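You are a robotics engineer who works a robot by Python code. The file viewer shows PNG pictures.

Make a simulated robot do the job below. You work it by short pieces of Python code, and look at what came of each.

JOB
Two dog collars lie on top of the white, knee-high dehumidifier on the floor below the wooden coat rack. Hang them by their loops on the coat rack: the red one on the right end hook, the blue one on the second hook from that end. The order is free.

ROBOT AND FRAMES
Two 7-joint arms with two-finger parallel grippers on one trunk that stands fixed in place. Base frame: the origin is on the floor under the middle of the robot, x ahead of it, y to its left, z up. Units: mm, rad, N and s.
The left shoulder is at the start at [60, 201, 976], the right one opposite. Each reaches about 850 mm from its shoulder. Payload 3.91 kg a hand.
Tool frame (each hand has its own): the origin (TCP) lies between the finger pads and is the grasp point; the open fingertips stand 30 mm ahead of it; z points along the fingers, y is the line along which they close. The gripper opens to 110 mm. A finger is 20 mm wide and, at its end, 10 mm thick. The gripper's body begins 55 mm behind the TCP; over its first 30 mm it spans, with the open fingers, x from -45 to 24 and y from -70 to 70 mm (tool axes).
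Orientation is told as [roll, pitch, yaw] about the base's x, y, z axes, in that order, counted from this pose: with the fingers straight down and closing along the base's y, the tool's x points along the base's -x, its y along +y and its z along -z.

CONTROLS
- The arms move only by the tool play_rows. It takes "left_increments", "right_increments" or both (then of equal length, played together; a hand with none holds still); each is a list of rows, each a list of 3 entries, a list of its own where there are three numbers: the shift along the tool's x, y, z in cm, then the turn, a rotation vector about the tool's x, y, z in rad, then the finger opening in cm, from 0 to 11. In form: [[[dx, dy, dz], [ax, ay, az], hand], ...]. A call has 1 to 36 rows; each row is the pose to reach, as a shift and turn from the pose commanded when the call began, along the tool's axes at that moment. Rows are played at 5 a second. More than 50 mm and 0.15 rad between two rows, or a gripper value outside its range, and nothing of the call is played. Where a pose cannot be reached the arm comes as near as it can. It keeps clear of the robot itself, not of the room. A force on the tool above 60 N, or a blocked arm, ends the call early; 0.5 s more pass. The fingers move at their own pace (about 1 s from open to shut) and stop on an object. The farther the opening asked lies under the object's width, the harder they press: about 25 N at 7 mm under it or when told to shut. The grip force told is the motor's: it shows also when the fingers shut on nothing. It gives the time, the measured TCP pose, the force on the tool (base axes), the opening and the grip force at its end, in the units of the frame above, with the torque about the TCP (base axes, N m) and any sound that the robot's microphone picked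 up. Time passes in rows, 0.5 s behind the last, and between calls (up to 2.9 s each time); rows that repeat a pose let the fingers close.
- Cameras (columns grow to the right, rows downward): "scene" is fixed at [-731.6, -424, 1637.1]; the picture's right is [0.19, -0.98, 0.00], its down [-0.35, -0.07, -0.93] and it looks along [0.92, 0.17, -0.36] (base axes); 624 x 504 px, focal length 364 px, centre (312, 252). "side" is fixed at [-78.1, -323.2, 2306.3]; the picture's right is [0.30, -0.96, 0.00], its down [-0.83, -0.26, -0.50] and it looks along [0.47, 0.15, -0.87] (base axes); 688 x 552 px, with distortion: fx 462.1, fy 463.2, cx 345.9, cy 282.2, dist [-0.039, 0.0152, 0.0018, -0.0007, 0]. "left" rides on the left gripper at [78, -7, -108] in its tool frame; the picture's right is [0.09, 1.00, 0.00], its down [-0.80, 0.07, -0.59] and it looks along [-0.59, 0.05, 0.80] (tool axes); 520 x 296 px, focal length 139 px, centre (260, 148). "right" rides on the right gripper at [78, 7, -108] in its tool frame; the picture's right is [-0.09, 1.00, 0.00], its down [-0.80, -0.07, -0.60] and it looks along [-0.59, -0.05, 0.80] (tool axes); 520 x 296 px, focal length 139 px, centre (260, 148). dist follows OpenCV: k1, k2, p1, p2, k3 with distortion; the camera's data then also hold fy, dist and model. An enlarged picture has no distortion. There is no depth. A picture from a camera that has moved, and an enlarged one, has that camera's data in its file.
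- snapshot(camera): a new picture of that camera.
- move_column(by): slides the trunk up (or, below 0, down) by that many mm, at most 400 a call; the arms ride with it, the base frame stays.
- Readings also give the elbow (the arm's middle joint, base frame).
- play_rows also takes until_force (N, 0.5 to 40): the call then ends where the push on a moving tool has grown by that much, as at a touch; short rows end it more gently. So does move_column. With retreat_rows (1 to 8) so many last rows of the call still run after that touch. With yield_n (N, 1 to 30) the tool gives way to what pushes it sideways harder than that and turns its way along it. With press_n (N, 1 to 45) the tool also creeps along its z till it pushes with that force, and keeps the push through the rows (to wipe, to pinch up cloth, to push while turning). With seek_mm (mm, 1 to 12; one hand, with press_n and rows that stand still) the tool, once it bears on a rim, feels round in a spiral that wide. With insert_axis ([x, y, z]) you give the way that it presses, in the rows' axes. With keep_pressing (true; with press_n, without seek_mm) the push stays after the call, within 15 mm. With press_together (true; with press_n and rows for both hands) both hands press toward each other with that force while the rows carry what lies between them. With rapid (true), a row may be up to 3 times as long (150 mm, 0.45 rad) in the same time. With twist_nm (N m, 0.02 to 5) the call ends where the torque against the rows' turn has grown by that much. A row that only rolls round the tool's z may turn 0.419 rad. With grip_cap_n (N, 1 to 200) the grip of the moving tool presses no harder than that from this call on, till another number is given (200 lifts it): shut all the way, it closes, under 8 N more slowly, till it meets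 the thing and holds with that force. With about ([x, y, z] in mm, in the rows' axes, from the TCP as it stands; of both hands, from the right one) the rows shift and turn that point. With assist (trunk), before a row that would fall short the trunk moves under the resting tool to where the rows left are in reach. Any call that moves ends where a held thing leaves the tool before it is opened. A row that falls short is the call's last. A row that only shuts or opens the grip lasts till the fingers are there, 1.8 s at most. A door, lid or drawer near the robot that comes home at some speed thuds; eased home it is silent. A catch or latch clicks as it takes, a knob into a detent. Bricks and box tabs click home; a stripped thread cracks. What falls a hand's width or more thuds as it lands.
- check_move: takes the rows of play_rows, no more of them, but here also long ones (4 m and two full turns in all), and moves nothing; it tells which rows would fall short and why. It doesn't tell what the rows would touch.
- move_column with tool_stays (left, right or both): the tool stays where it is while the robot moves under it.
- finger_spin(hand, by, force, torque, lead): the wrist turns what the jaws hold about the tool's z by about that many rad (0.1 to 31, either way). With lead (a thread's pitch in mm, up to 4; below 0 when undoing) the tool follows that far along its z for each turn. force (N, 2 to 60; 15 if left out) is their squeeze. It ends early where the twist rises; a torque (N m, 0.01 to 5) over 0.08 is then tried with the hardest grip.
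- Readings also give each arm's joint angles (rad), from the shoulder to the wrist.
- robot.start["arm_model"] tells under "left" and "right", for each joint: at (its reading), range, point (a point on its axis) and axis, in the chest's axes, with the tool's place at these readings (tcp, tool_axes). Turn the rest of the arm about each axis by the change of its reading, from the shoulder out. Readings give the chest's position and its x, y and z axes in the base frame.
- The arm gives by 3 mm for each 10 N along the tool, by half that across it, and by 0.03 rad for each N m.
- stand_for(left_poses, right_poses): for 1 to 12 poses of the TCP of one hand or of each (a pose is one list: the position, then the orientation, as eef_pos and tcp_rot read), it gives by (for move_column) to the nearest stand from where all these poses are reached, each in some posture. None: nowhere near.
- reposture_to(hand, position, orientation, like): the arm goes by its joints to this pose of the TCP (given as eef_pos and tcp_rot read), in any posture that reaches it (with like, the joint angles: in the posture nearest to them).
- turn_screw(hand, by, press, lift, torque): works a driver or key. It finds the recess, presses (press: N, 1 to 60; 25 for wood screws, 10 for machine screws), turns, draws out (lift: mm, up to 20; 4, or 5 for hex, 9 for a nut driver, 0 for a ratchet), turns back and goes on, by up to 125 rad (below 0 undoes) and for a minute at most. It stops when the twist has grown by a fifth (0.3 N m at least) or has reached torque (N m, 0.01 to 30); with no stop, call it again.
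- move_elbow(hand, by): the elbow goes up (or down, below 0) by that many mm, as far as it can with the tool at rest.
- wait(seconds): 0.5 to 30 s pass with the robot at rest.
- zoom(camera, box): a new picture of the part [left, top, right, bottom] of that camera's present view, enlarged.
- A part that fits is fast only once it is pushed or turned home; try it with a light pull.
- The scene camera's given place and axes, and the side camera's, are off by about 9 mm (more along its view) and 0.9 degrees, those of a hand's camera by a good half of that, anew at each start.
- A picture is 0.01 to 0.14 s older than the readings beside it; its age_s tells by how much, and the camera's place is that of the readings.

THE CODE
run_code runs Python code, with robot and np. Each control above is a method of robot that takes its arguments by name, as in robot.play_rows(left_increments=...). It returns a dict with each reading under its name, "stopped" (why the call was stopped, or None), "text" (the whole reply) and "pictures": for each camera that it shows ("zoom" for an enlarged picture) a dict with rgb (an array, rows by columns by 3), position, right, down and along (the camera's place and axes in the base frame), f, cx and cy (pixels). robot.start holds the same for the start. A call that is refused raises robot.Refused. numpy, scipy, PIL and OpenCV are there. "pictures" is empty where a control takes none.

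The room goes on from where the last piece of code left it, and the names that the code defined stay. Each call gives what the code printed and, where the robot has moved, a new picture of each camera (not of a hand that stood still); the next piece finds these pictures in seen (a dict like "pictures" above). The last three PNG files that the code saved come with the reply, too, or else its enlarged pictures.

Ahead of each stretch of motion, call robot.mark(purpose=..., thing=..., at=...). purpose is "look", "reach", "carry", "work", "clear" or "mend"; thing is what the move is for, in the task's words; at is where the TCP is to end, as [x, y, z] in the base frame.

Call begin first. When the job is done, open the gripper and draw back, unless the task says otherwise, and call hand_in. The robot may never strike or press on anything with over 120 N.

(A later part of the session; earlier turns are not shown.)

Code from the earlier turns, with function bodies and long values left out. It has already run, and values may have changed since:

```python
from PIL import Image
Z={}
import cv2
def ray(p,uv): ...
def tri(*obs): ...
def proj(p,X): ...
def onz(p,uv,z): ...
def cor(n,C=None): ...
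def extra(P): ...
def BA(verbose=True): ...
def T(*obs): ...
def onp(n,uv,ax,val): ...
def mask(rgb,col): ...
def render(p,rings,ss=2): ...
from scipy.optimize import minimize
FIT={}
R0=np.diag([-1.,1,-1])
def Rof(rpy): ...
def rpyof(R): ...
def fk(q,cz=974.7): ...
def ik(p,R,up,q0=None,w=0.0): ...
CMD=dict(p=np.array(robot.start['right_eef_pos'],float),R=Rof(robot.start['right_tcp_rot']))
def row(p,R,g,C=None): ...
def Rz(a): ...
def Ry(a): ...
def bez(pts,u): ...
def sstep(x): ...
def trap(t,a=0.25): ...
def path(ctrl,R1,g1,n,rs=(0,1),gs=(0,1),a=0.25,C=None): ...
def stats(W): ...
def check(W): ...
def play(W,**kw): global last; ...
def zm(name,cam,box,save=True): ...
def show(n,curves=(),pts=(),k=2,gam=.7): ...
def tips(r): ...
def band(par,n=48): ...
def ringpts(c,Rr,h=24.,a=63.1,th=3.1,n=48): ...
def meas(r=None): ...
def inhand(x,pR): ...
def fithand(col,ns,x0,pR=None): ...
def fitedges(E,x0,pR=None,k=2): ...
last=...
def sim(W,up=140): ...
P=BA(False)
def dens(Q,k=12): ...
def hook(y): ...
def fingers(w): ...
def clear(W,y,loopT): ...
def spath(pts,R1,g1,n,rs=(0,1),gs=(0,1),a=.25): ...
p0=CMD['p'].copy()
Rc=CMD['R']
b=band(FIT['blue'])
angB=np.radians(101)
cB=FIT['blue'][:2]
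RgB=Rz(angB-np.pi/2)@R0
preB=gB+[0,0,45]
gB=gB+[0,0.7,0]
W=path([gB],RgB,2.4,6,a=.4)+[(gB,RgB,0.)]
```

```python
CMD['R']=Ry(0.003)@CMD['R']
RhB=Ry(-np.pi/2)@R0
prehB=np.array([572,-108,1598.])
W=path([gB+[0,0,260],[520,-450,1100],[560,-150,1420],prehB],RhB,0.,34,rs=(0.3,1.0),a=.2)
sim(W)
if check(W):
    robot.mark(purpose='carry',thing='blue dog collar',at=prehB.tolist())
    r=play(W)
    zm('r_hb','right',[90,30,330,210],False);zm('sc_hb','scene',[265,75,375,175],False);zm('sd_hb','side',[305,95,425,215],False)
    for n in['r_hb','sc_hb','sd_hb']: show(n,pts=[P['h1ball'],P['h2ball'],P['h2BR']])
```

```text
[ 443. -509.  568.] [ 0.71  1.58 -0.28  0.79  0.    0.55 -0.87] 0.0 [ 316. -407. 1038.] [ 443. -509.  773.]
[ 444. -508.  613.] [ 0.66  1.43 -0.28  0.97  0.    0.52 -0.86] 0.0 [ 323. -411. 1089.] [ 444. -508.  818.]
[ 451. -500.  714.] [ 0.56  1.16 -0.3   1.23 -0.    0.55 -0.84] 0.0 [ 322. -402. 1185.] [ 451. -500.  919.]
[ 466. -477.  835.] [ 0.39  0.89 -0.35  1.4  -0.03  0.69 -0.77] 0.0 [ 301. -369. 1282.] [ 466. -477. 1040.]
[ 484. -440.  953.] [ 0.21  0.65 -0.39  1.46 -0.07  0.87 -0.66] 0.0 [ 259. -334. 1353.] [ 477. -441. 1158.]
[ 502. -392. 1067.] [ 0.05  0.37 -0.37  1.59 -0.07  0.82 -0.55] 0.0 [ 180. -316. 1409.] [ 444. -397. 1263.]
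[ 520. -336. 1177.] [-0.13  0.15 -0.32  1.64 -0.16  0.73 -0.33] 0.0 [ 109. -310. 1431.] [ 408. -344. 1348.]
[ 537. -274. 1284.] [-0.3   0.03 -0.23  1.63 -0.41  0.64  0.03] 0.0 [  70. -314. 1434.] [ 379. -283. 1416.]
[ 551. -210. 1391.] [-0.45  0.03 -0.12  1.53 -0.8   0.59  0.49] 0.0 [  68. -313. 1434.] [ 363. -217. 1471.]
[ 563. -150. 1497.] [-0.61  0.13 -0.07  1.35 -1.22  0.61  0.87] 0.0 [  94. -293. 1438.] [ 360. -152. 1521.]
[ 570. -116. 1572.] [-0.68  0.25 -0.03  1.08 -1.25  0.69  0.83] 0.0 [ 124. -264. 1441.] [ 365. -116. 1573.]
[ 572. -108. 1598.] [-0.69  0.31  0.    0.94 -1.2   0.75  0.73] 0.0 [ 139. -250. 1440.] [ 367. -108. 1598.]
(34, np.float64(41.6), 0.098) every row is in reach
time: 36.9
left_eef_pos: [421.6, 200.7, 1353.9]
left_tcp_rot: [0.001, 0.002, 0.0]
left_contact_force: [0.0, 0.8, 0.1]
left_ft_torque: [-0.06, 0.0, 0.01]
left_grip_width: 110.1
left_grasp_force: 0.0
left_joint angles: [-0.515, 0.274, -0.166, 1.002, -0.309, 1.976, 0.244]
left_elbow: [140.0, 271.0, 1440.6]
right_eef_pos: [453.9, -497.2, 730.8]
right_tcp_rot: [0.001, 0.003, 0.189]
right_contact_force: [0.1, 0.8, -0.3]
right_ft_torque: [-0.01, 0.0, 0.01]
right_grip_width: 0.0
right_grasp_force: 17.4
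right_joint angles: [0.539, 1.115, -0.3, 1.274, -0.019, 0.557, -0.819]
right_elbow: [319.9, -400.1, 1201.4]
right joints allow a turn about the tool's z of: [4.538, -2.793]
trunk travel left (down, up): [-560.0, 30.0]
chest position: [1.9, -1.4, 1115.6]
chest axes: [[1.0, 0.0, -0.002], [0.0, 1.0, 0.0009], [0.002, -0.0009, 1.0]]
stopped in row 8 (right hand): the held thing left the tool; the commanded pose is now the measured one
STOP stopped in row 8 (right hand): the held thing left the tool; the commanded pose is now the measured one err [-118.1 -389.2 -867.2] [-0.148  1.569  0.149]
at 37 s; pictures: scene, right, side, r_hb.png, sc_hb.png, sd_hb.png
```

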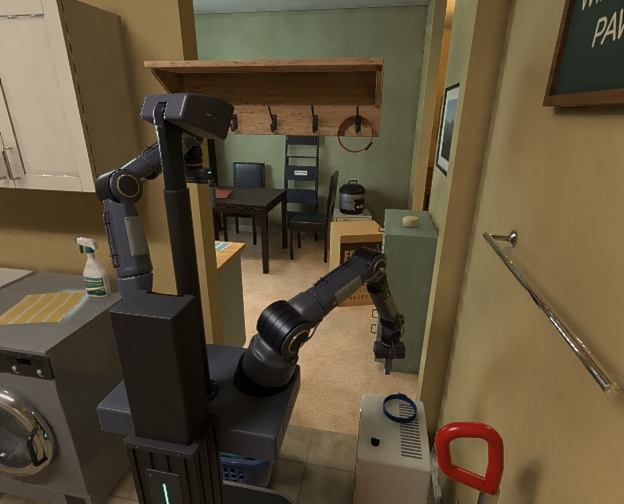

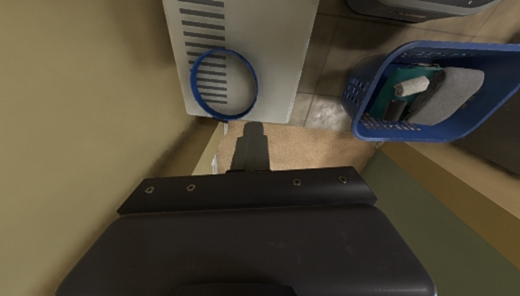

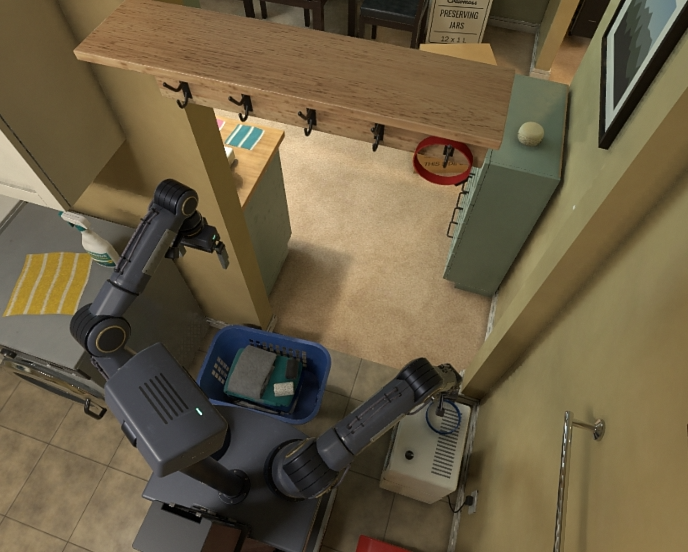

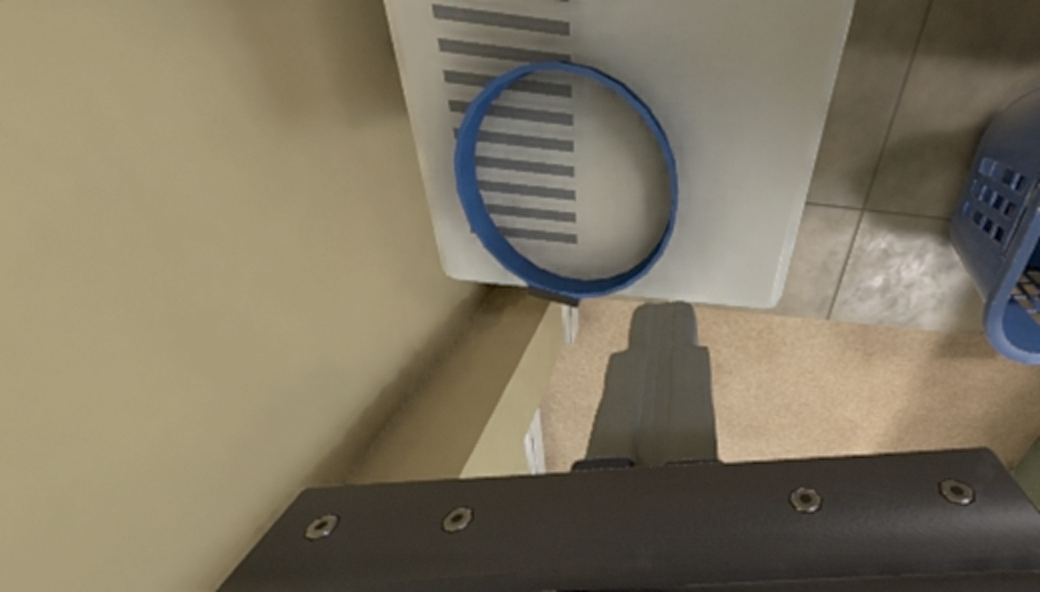

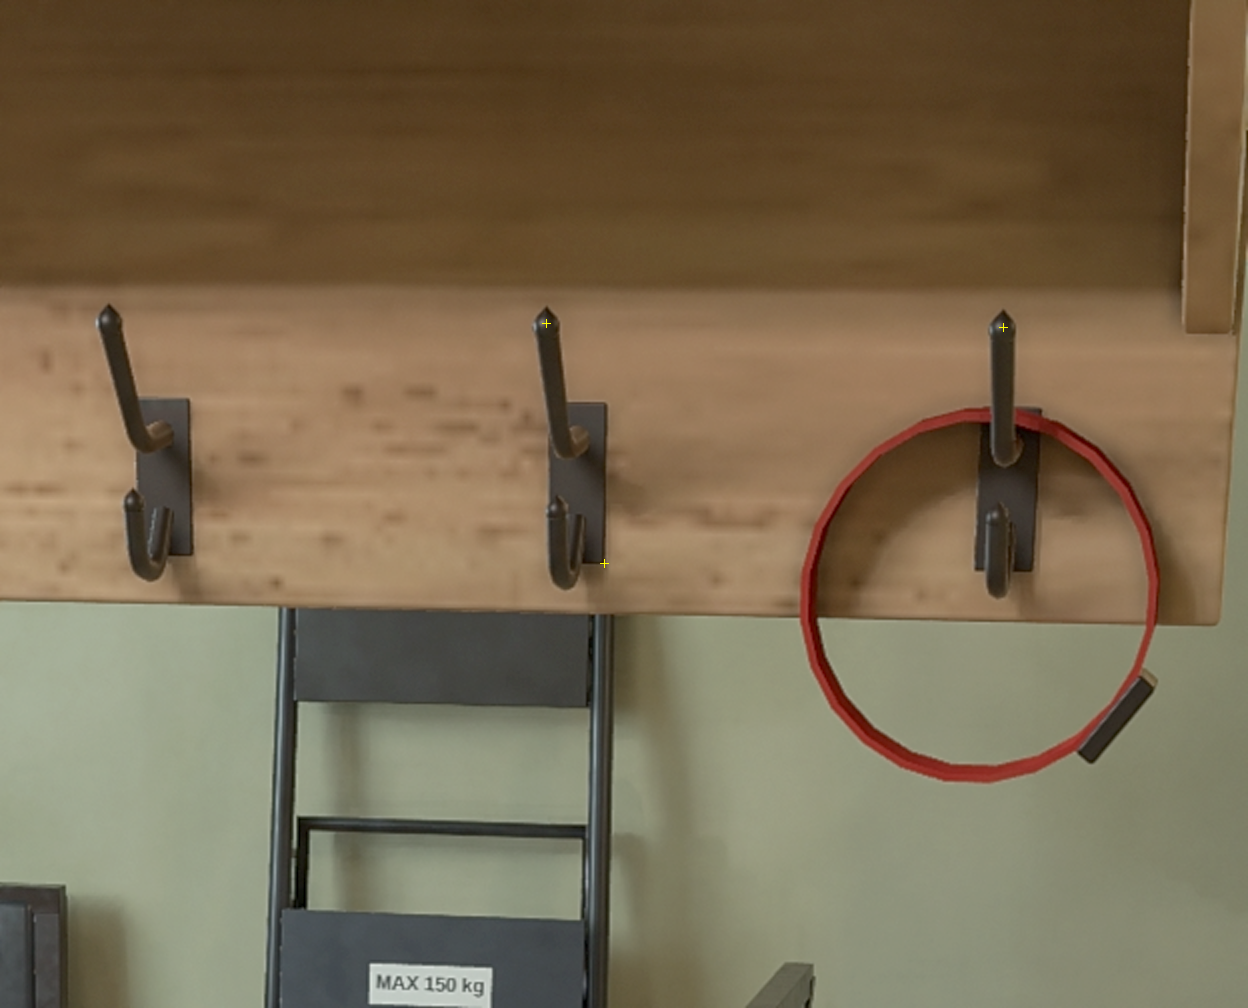

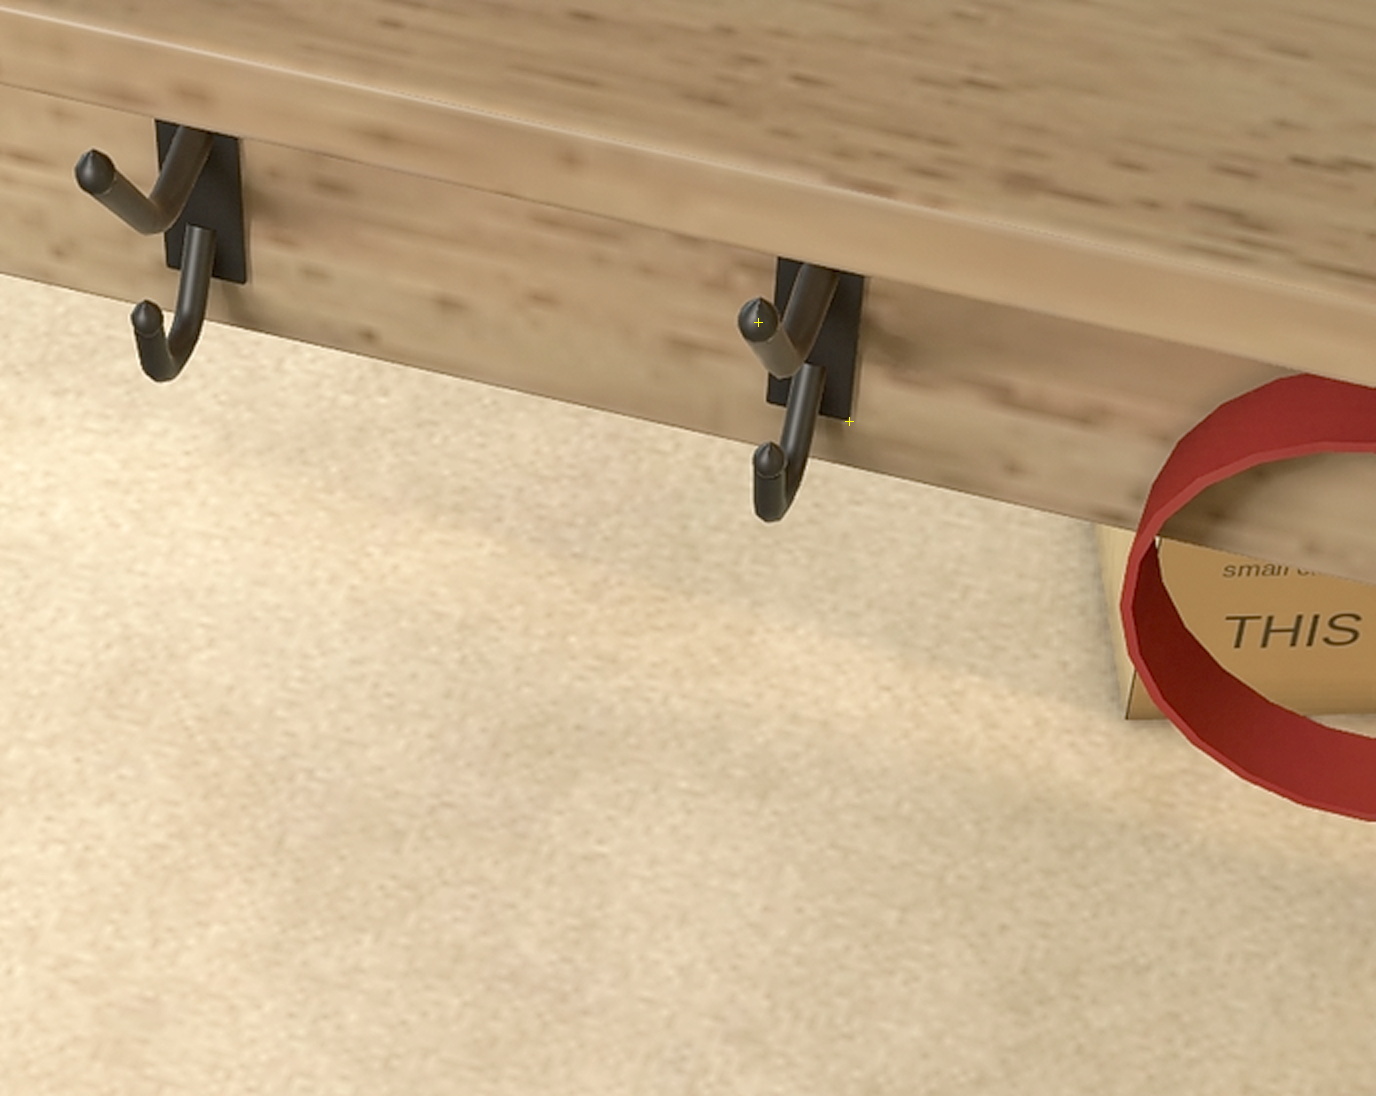

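```python
zm('r_b2','right',[170,35,290,135],False);zm('sc_b2','scene',[350,360,445,450],False);zm('sd_b2','side',[385,385,485,485],False)
ims=[(cor(n),mask(Z[n]['rgb'],'blue').astype(float),Z[n]['rgb'].max(2)>45) for n in['r_b2','sc_b2']]
f=lambda x:sum((np.abs(render(p,band(x))-m)*(v|(m>0))).sum() for p,m,v in ims)
x0=FIT['blue']+[0,10,0,0,0,0]
res=minimize(f,x0,method='Nelder-Mead',options=dict(initial_simplex=np.vstack([x0,x0+np.eye(6)*1.5]),maxfev=400))
FB=res.x;print(FB.round(1))
b=band(FB);show('r_b2',[b[0],b[3]]);show('sc_b2',[b[0],b[3]])
def crop(n,box,k):
    a=Z[n]['rgb'][box[1]:box[3],box[0]:box[2]]
    return (255*(cv2.resize(a,None,fx=k,fy=k,interpolation=cv2.INTER_CUBIC)/255.)**.55).astype(np.uint8)
Image.fromarray(np.hstack([crop('r_gb',[280,110,400,270],5),crop('sc_gb',[210,190,330,350],5)])).save('cmp.png')
```

```text
[ 455.8 -560.   528.    22.    63.2    3.6]
at 37 s; pictures: r_b2.png, sc_b2.png, cmp.png
```

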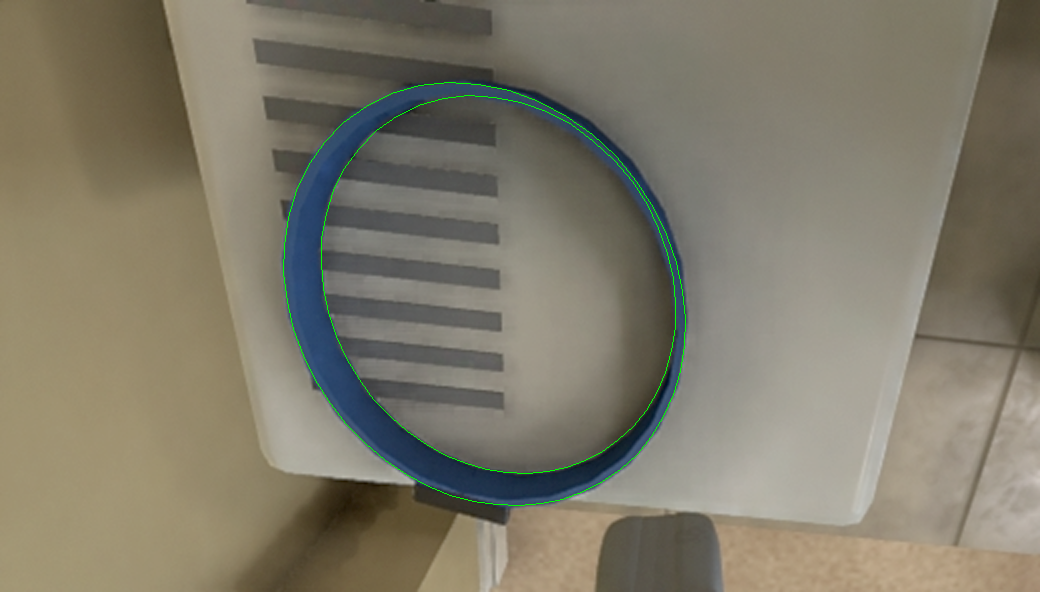

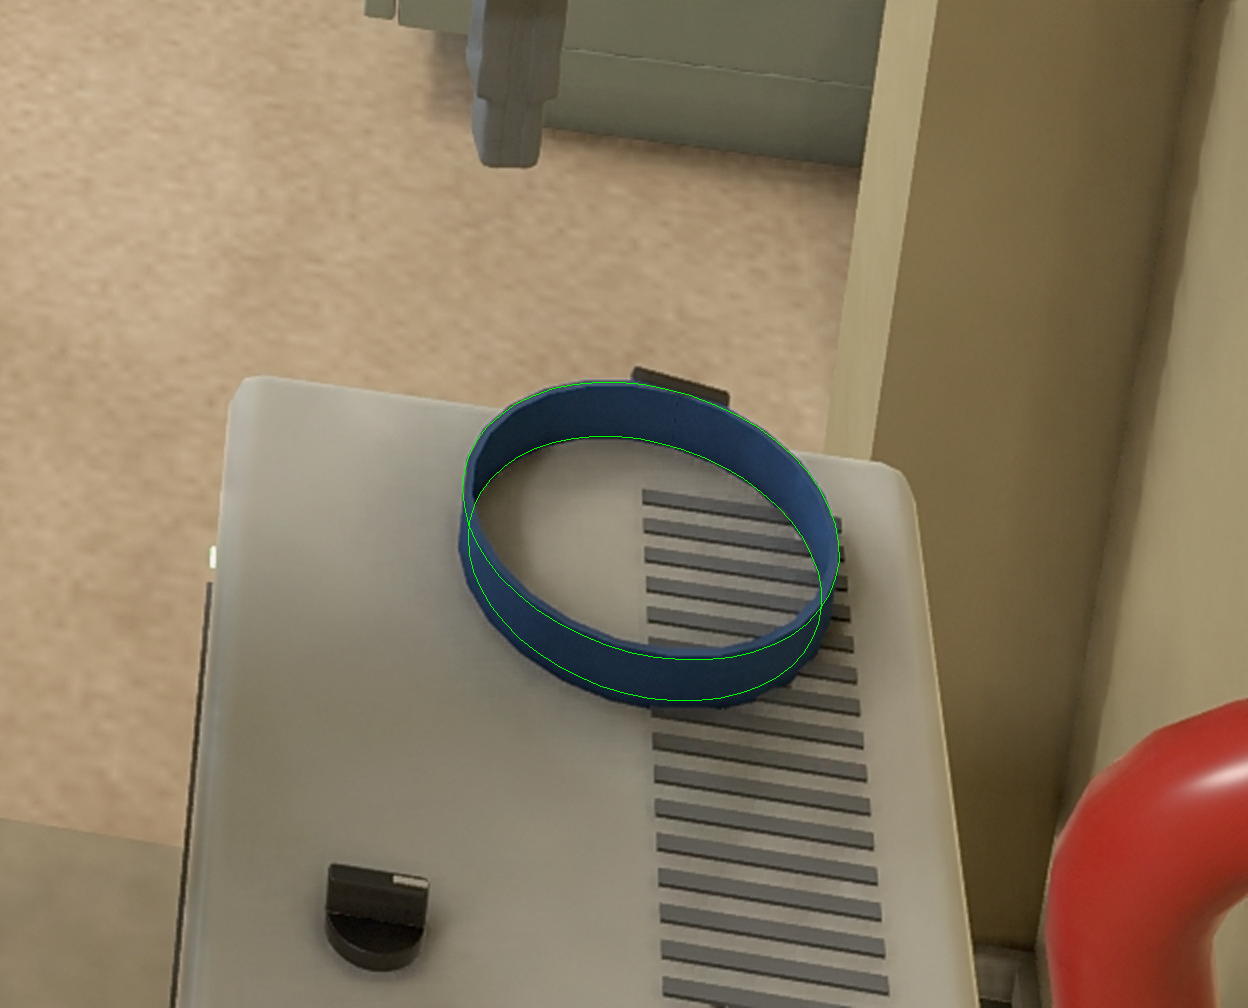

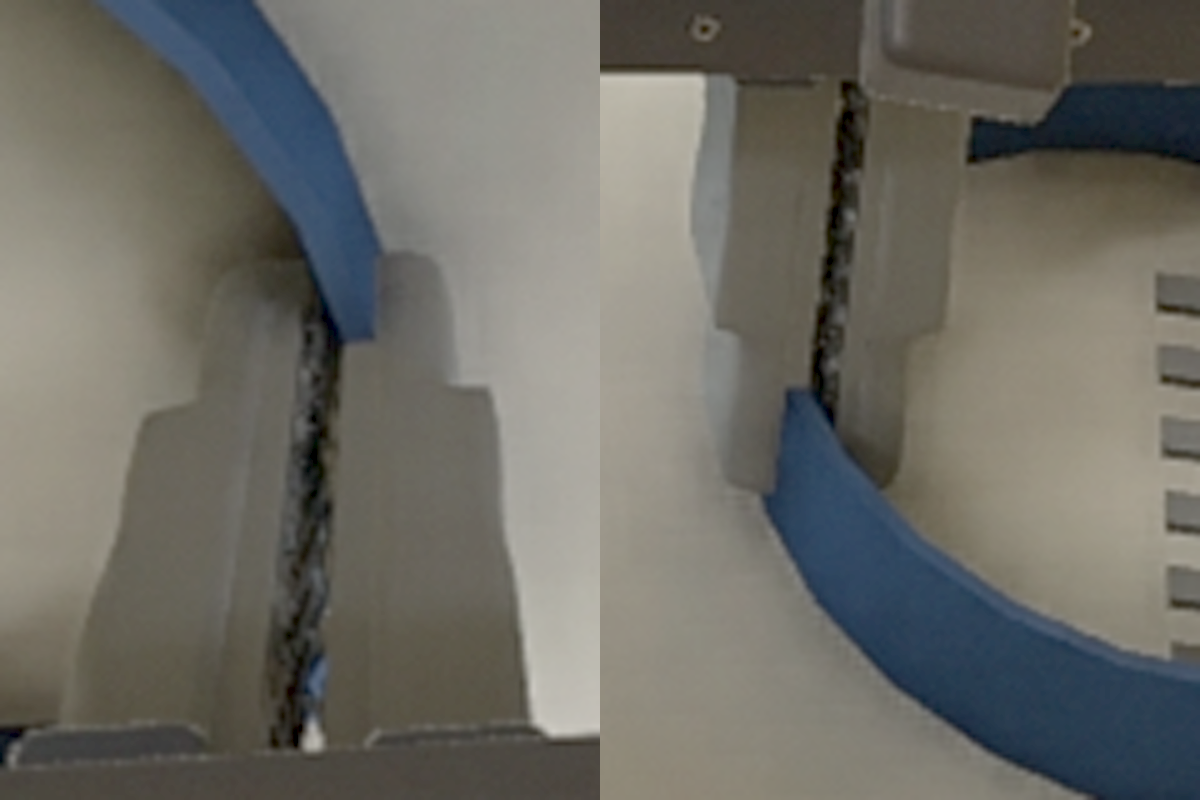

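```python
CMD['g']=0.
angB=np.radians(119);cB=FB[:2]
gB=np.r_[cB+62.7*np.array([np.cos(angB),np.sin(angB)]),563.5]
RgB=Rz(angB-np.pi/2)@R0
W=path([gB+[0,0,130],gB+[0,0,70],gB],RgB,2.6,12,rs=(0,.75),gs=(0,.3),a=.35)
W[-2]=(W[-2][0],W[-2][1],2.0);W[-1]=(gB,RgB,1.4)
W+=[(gB,RgB,0.3)]
if check(W):
    robot.mark(purpose='mend',thing='blue dog collar',at=gB.tolist())
    r=play(W,grip_cap_n=7)
    zm('r_gb','right',[90,40,330,190],False);zm('sc_gb','scene',[350,360,445,450],False);zm('r_gz','right',[210,105,300,165],False)
    for n in['r_gb','sc_gb']: show(n,[b[0],b[3]])
    show('r_gz')
```

```text
(13, np.float64(22.2), 0.064) every row is in reach
time: 41.1
left_eef_pos: [421.4, 200.9, 1353.9]
left_tcp_rot: [0.0, 0.002, 0.0]
left_contact_force: [-0.1, -0.7, -0.7]
left_ft_torque: [0.03, -0.03, 0.05]
left_grip_width: 110.1
left_grasp_force: 0.1
left_joint angles: [-0.515, 0.274, -0.166, 1.002, -0.309, 1.976, 0.244]
left_elbow: [140.0, 271.0, 1440.6]
right_eef_pos: [427.5, -507.0, 562.6]
right_tcp_rot: [0.004, 0.003, 0.507]
right_contact_force: [0.0, 1.0, 0.3]
right_ft_torque: [0.03, 0.0, 0.02]
right_grip_width: 4.8
right_grasp_force: 6.5
right_joint angles: [0.752, 1.545, -0.188, 0.874, -0.147, 0.492, -1.121]
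right_elbow: [308.9, -420.5, 1043.0]
right joints allow a turn about the tool's z of: [4.712, -2.269]
trunk travel left (down, up): [-560.0, 30.0]
chest position: [1.7, -1.3, 1115.7]
chest axes: [[1.0, 0.0001, -0.0019], [0.0, 1.0, 0.0007], [0.0019, -0.0007, 1.0]]
STOP None err [ 2.1 -1.8 -0.9] [0.002 0.005 0.001]
at 41 s; pictures: scene, right, side, r_gb.png, sc_gb.png, r_gz.png
```

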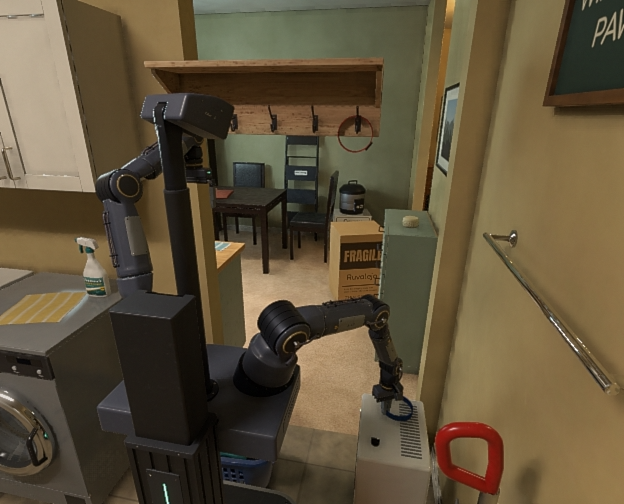

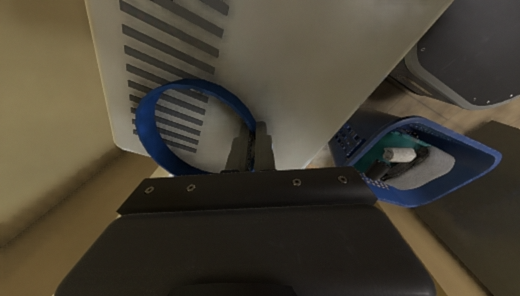

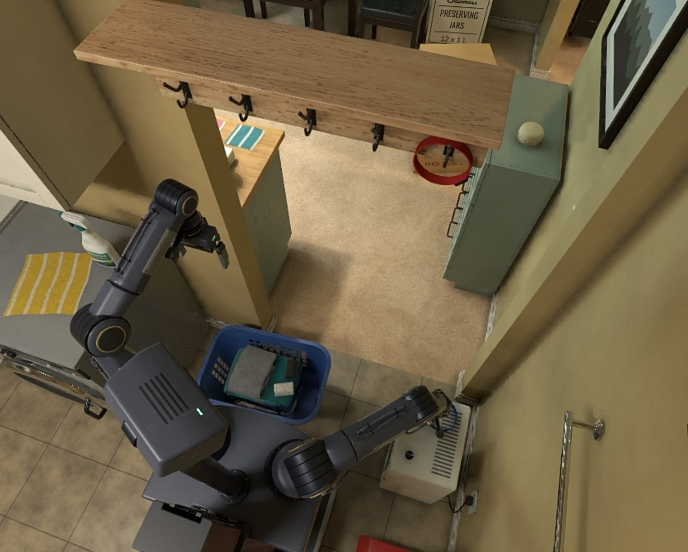

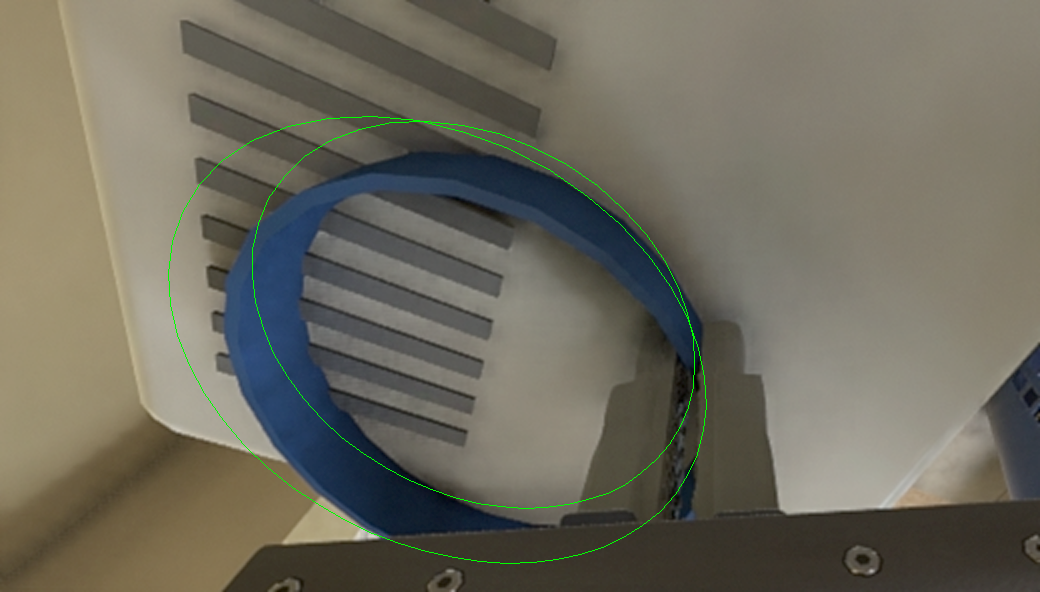

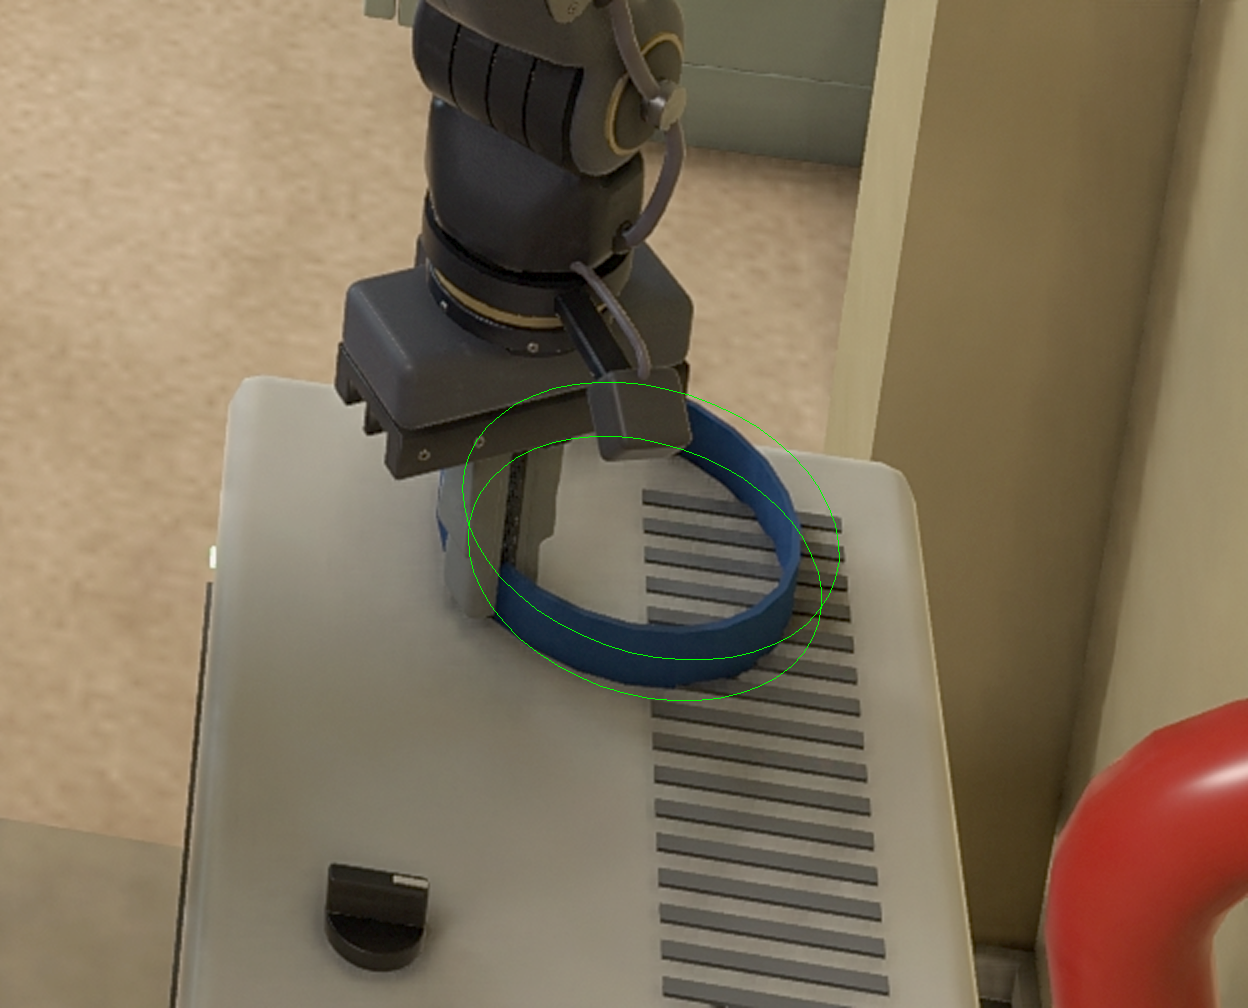

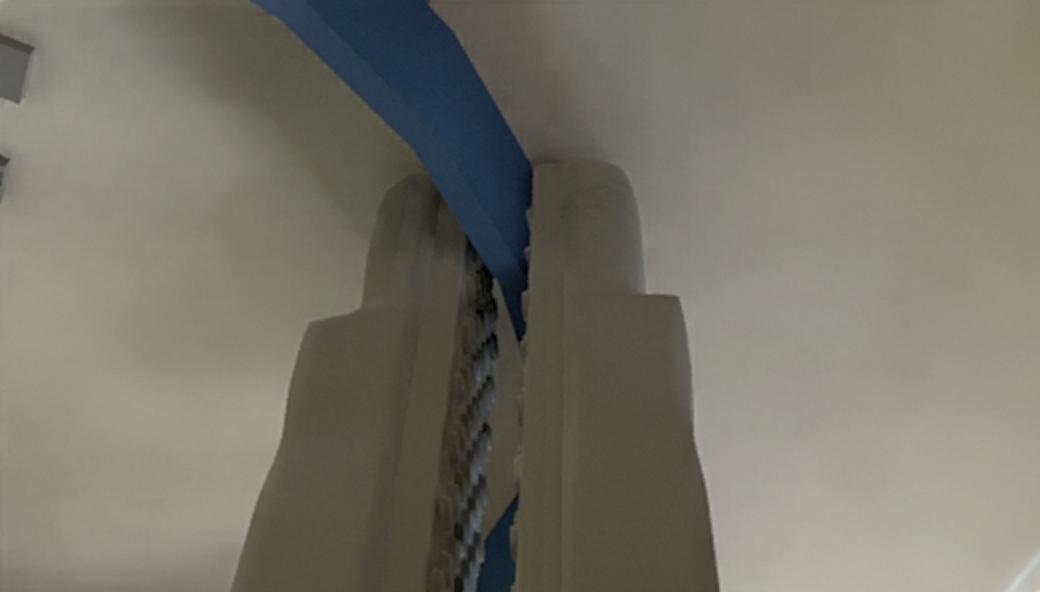

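```python
pm,Rm=meas()
for uv in[(255,0),(412,145),(498,280),(520,342),(517,495),(485,540)]: print('inner top',((onp('r_gz',np.array(uv)/2,2,552)-pm)@Rm).round(1))
for uv in[(428,0),(455,35),(530,165)]: print('outer bot',((onp('r_gz',np.array(uv)/2,2,530)-pm)@Rm).round(1))
for uv in[(530,165),(470,235)]: print('tip',((onp('r_gz',np.array(uv)/2,2,532.6 if uv[1]<200 else 545)-pm)@Rm).round(1))
A=np.array([((onp('r_gb',np.array(uv)/2,2,552)-pm)@Rm)[:2] for uv in[(660,315),(600,255),(520,200),(440,178),(370,175),(300,195),(255,235),(228,285),(228,350),(250,415),(295,470),(345,515),(380,535)]])
B=np.array([((onp('sc_gb',np.array(uv)/2,2,552)-pm)@Rm)[:2] for uv in[(505,568),(560,605),(640,630),(720,628),(780,600),(800,555),(790,500),(750,445),(690,398)]])
print(A.round(0).tolist());print(B.round(0).tolist())
zm('sd_gb','side',[405,375,485,455],False);show('sd_gb')
zm('l_gb','left',[85,25,165,85],False);show('l_gb')
```

```text
inner top [ 35.8 -16.3  10.6]
inner top [21.  -4.8 10.6]
inner top [ 6.   1.5 10.6]
inner top [-1.4  2.9 10.6]
inner top [-21.4   0.4  10.5]
inner top [-27.8  -3.9  10.5]
outer bot [26.9 -4.3 32.7]
outer bot [23.  -2.  32.7]
outer bot [ 7.6  4.4 32.6]
tip [ 8.8  4.5 30. ]
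tip [ 7.5 -1.5 17.6]
[[21.0, -4.0], [36.0, -15.0], [49.0, -28.0], [54.0, -43.0], [56.0, -57.0], [53.0, -73.0], [46.0, -86.0], [36.0, -99.0], [21.0, -109.0], [2.0, -115.0], [-17.0, -113.0], [-36.0, -108.0], [-45.0, -101.0]]
[[9.0, 2.0], [30.0, -8.0], [48.0, -29.0], [55.0, -55.0], [51.0, -82.0], [35.0, -100.0], [12.0, -111.0], [-16.0, -112.0], [-43.0, -103.0]]
at 41 s; pictures: sd_gb.png, l_gb.png
```

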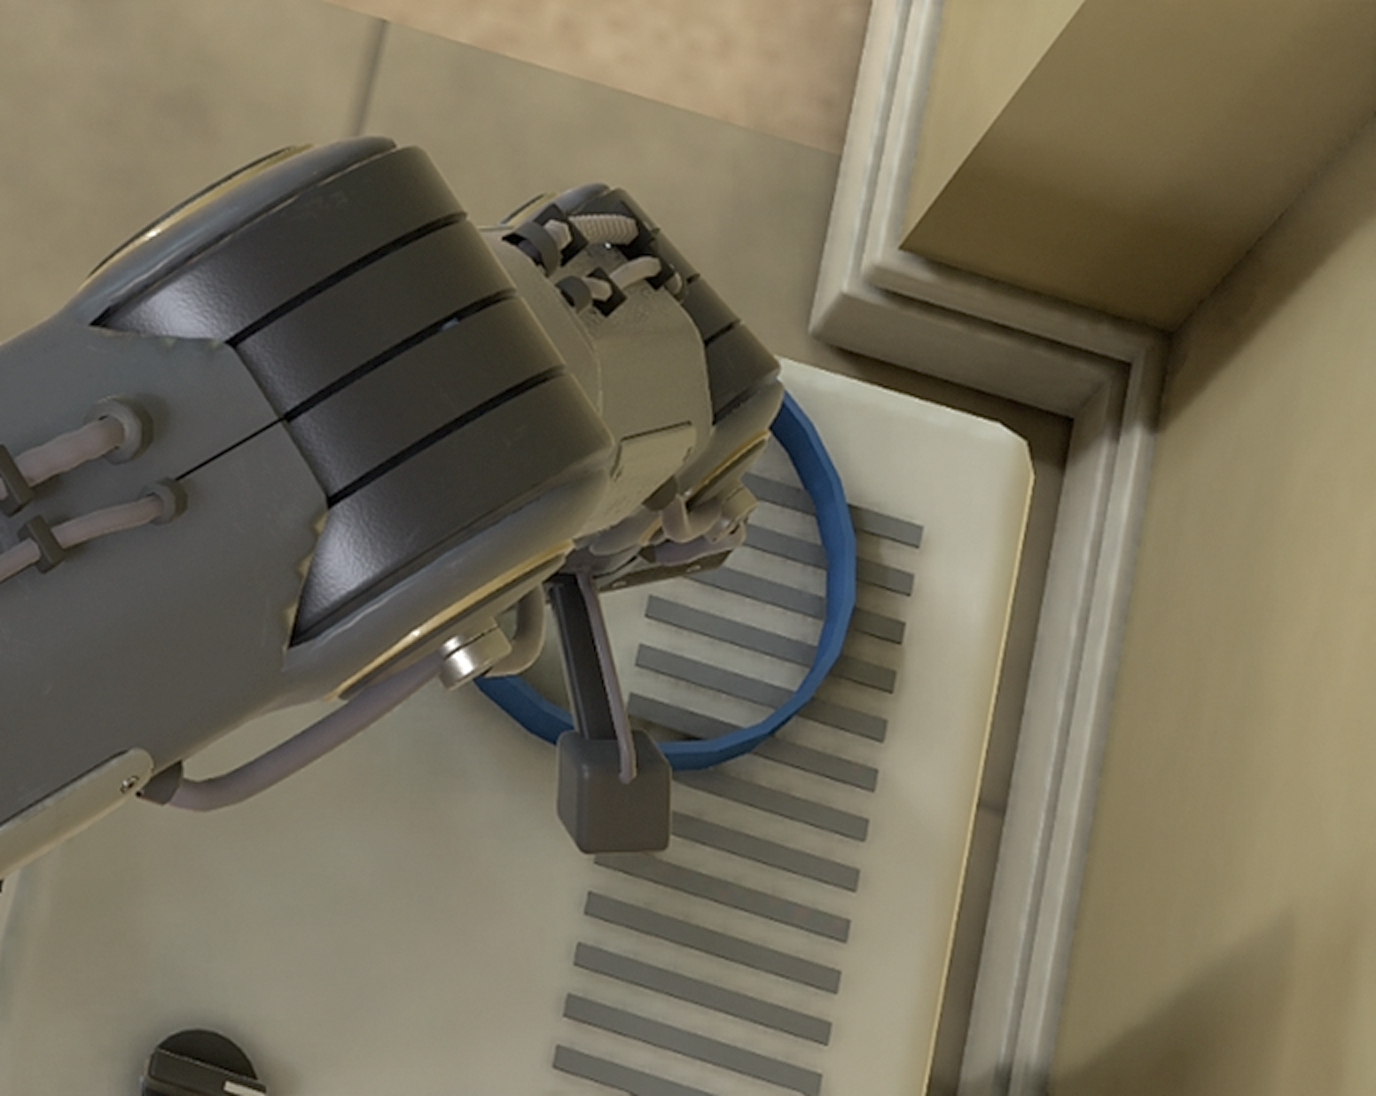

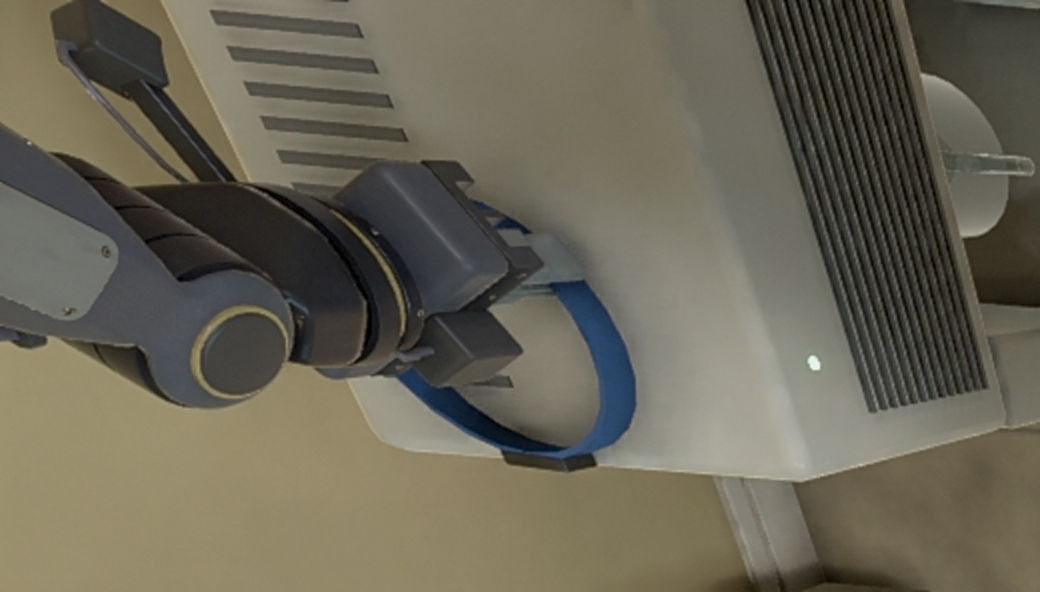

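```python
CMD['p']=CMD['p']+[1.5,-1.3,-0.5];CMD['R']=Ry(0.003)@CMD['R']
W=path([CMD['p']+[0,0,20],CMD['p']+[-8,3,45]],RgB,0.3,7,a=.4)
robot.mark(purpose='carry',thing='blue dog collar',at=W[-1][0].tolist())
r=play(W)
zm('r_gb','right',[90,40,330,190],False);zm('sc_gb','scene',[350,350,445,440],False);zm('r_gz','right',[210,105,300,165],False)
for n in['r_gb','sc_gb','r_gz']: show(n)
```

```text
time: 42.8
left_eef_pos: [421.4, 200.7, 1353.9]
left_tcp_rot: [0.001, 0.002, 0.0]
left_contact_force: [0.3, -0.6, 0.2]
left_ft_torque: [-0.04, -0.01, 0.0]
left_grip_width: 110.1
left_grasp_force: 0.0
left_joint angles: [-0.515, 0.274, -0.166, 1.002, -0.309, 1.976, 0.244]
left_elbow: [140.0, 271.0, 1440.6]
right_eef_pos: [417.3, -500.6, 607.5]
right_tcp_rot: [-0.004, -0.001, 0.507]
right_contact_force: [0.0, -0.8, -0.6]
right_ft_torque: [0.03, -0.02, -0.03]
right_grip_width: 4.5
right_grasp_force: 6.3
right_joint angles: [0.721, 1.386, -0.197, 1.105, -0.154, 0.415, -1.107]
right_elbow: [308.1, -427.9, 1097.9]
right joints allow a turn about the tool's z of: [4.887, -2.443]
trunk travel left (down, up): [-560.0, 30.0]
chest position: [1.7, -1.4, 1115.7]
chest axes: [[1.0, 0.0, -0.0019], [0.0, 1.0, 0.0008], [0.0019, -0.0008, 1.0]]
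STOP None err [-1.6  2.9 -0.5] [-0.003 -0.003  0.001]
at 43 s; pictures: scene, right, side, r_gb.png, sc_gb.png, r_gz.png
```

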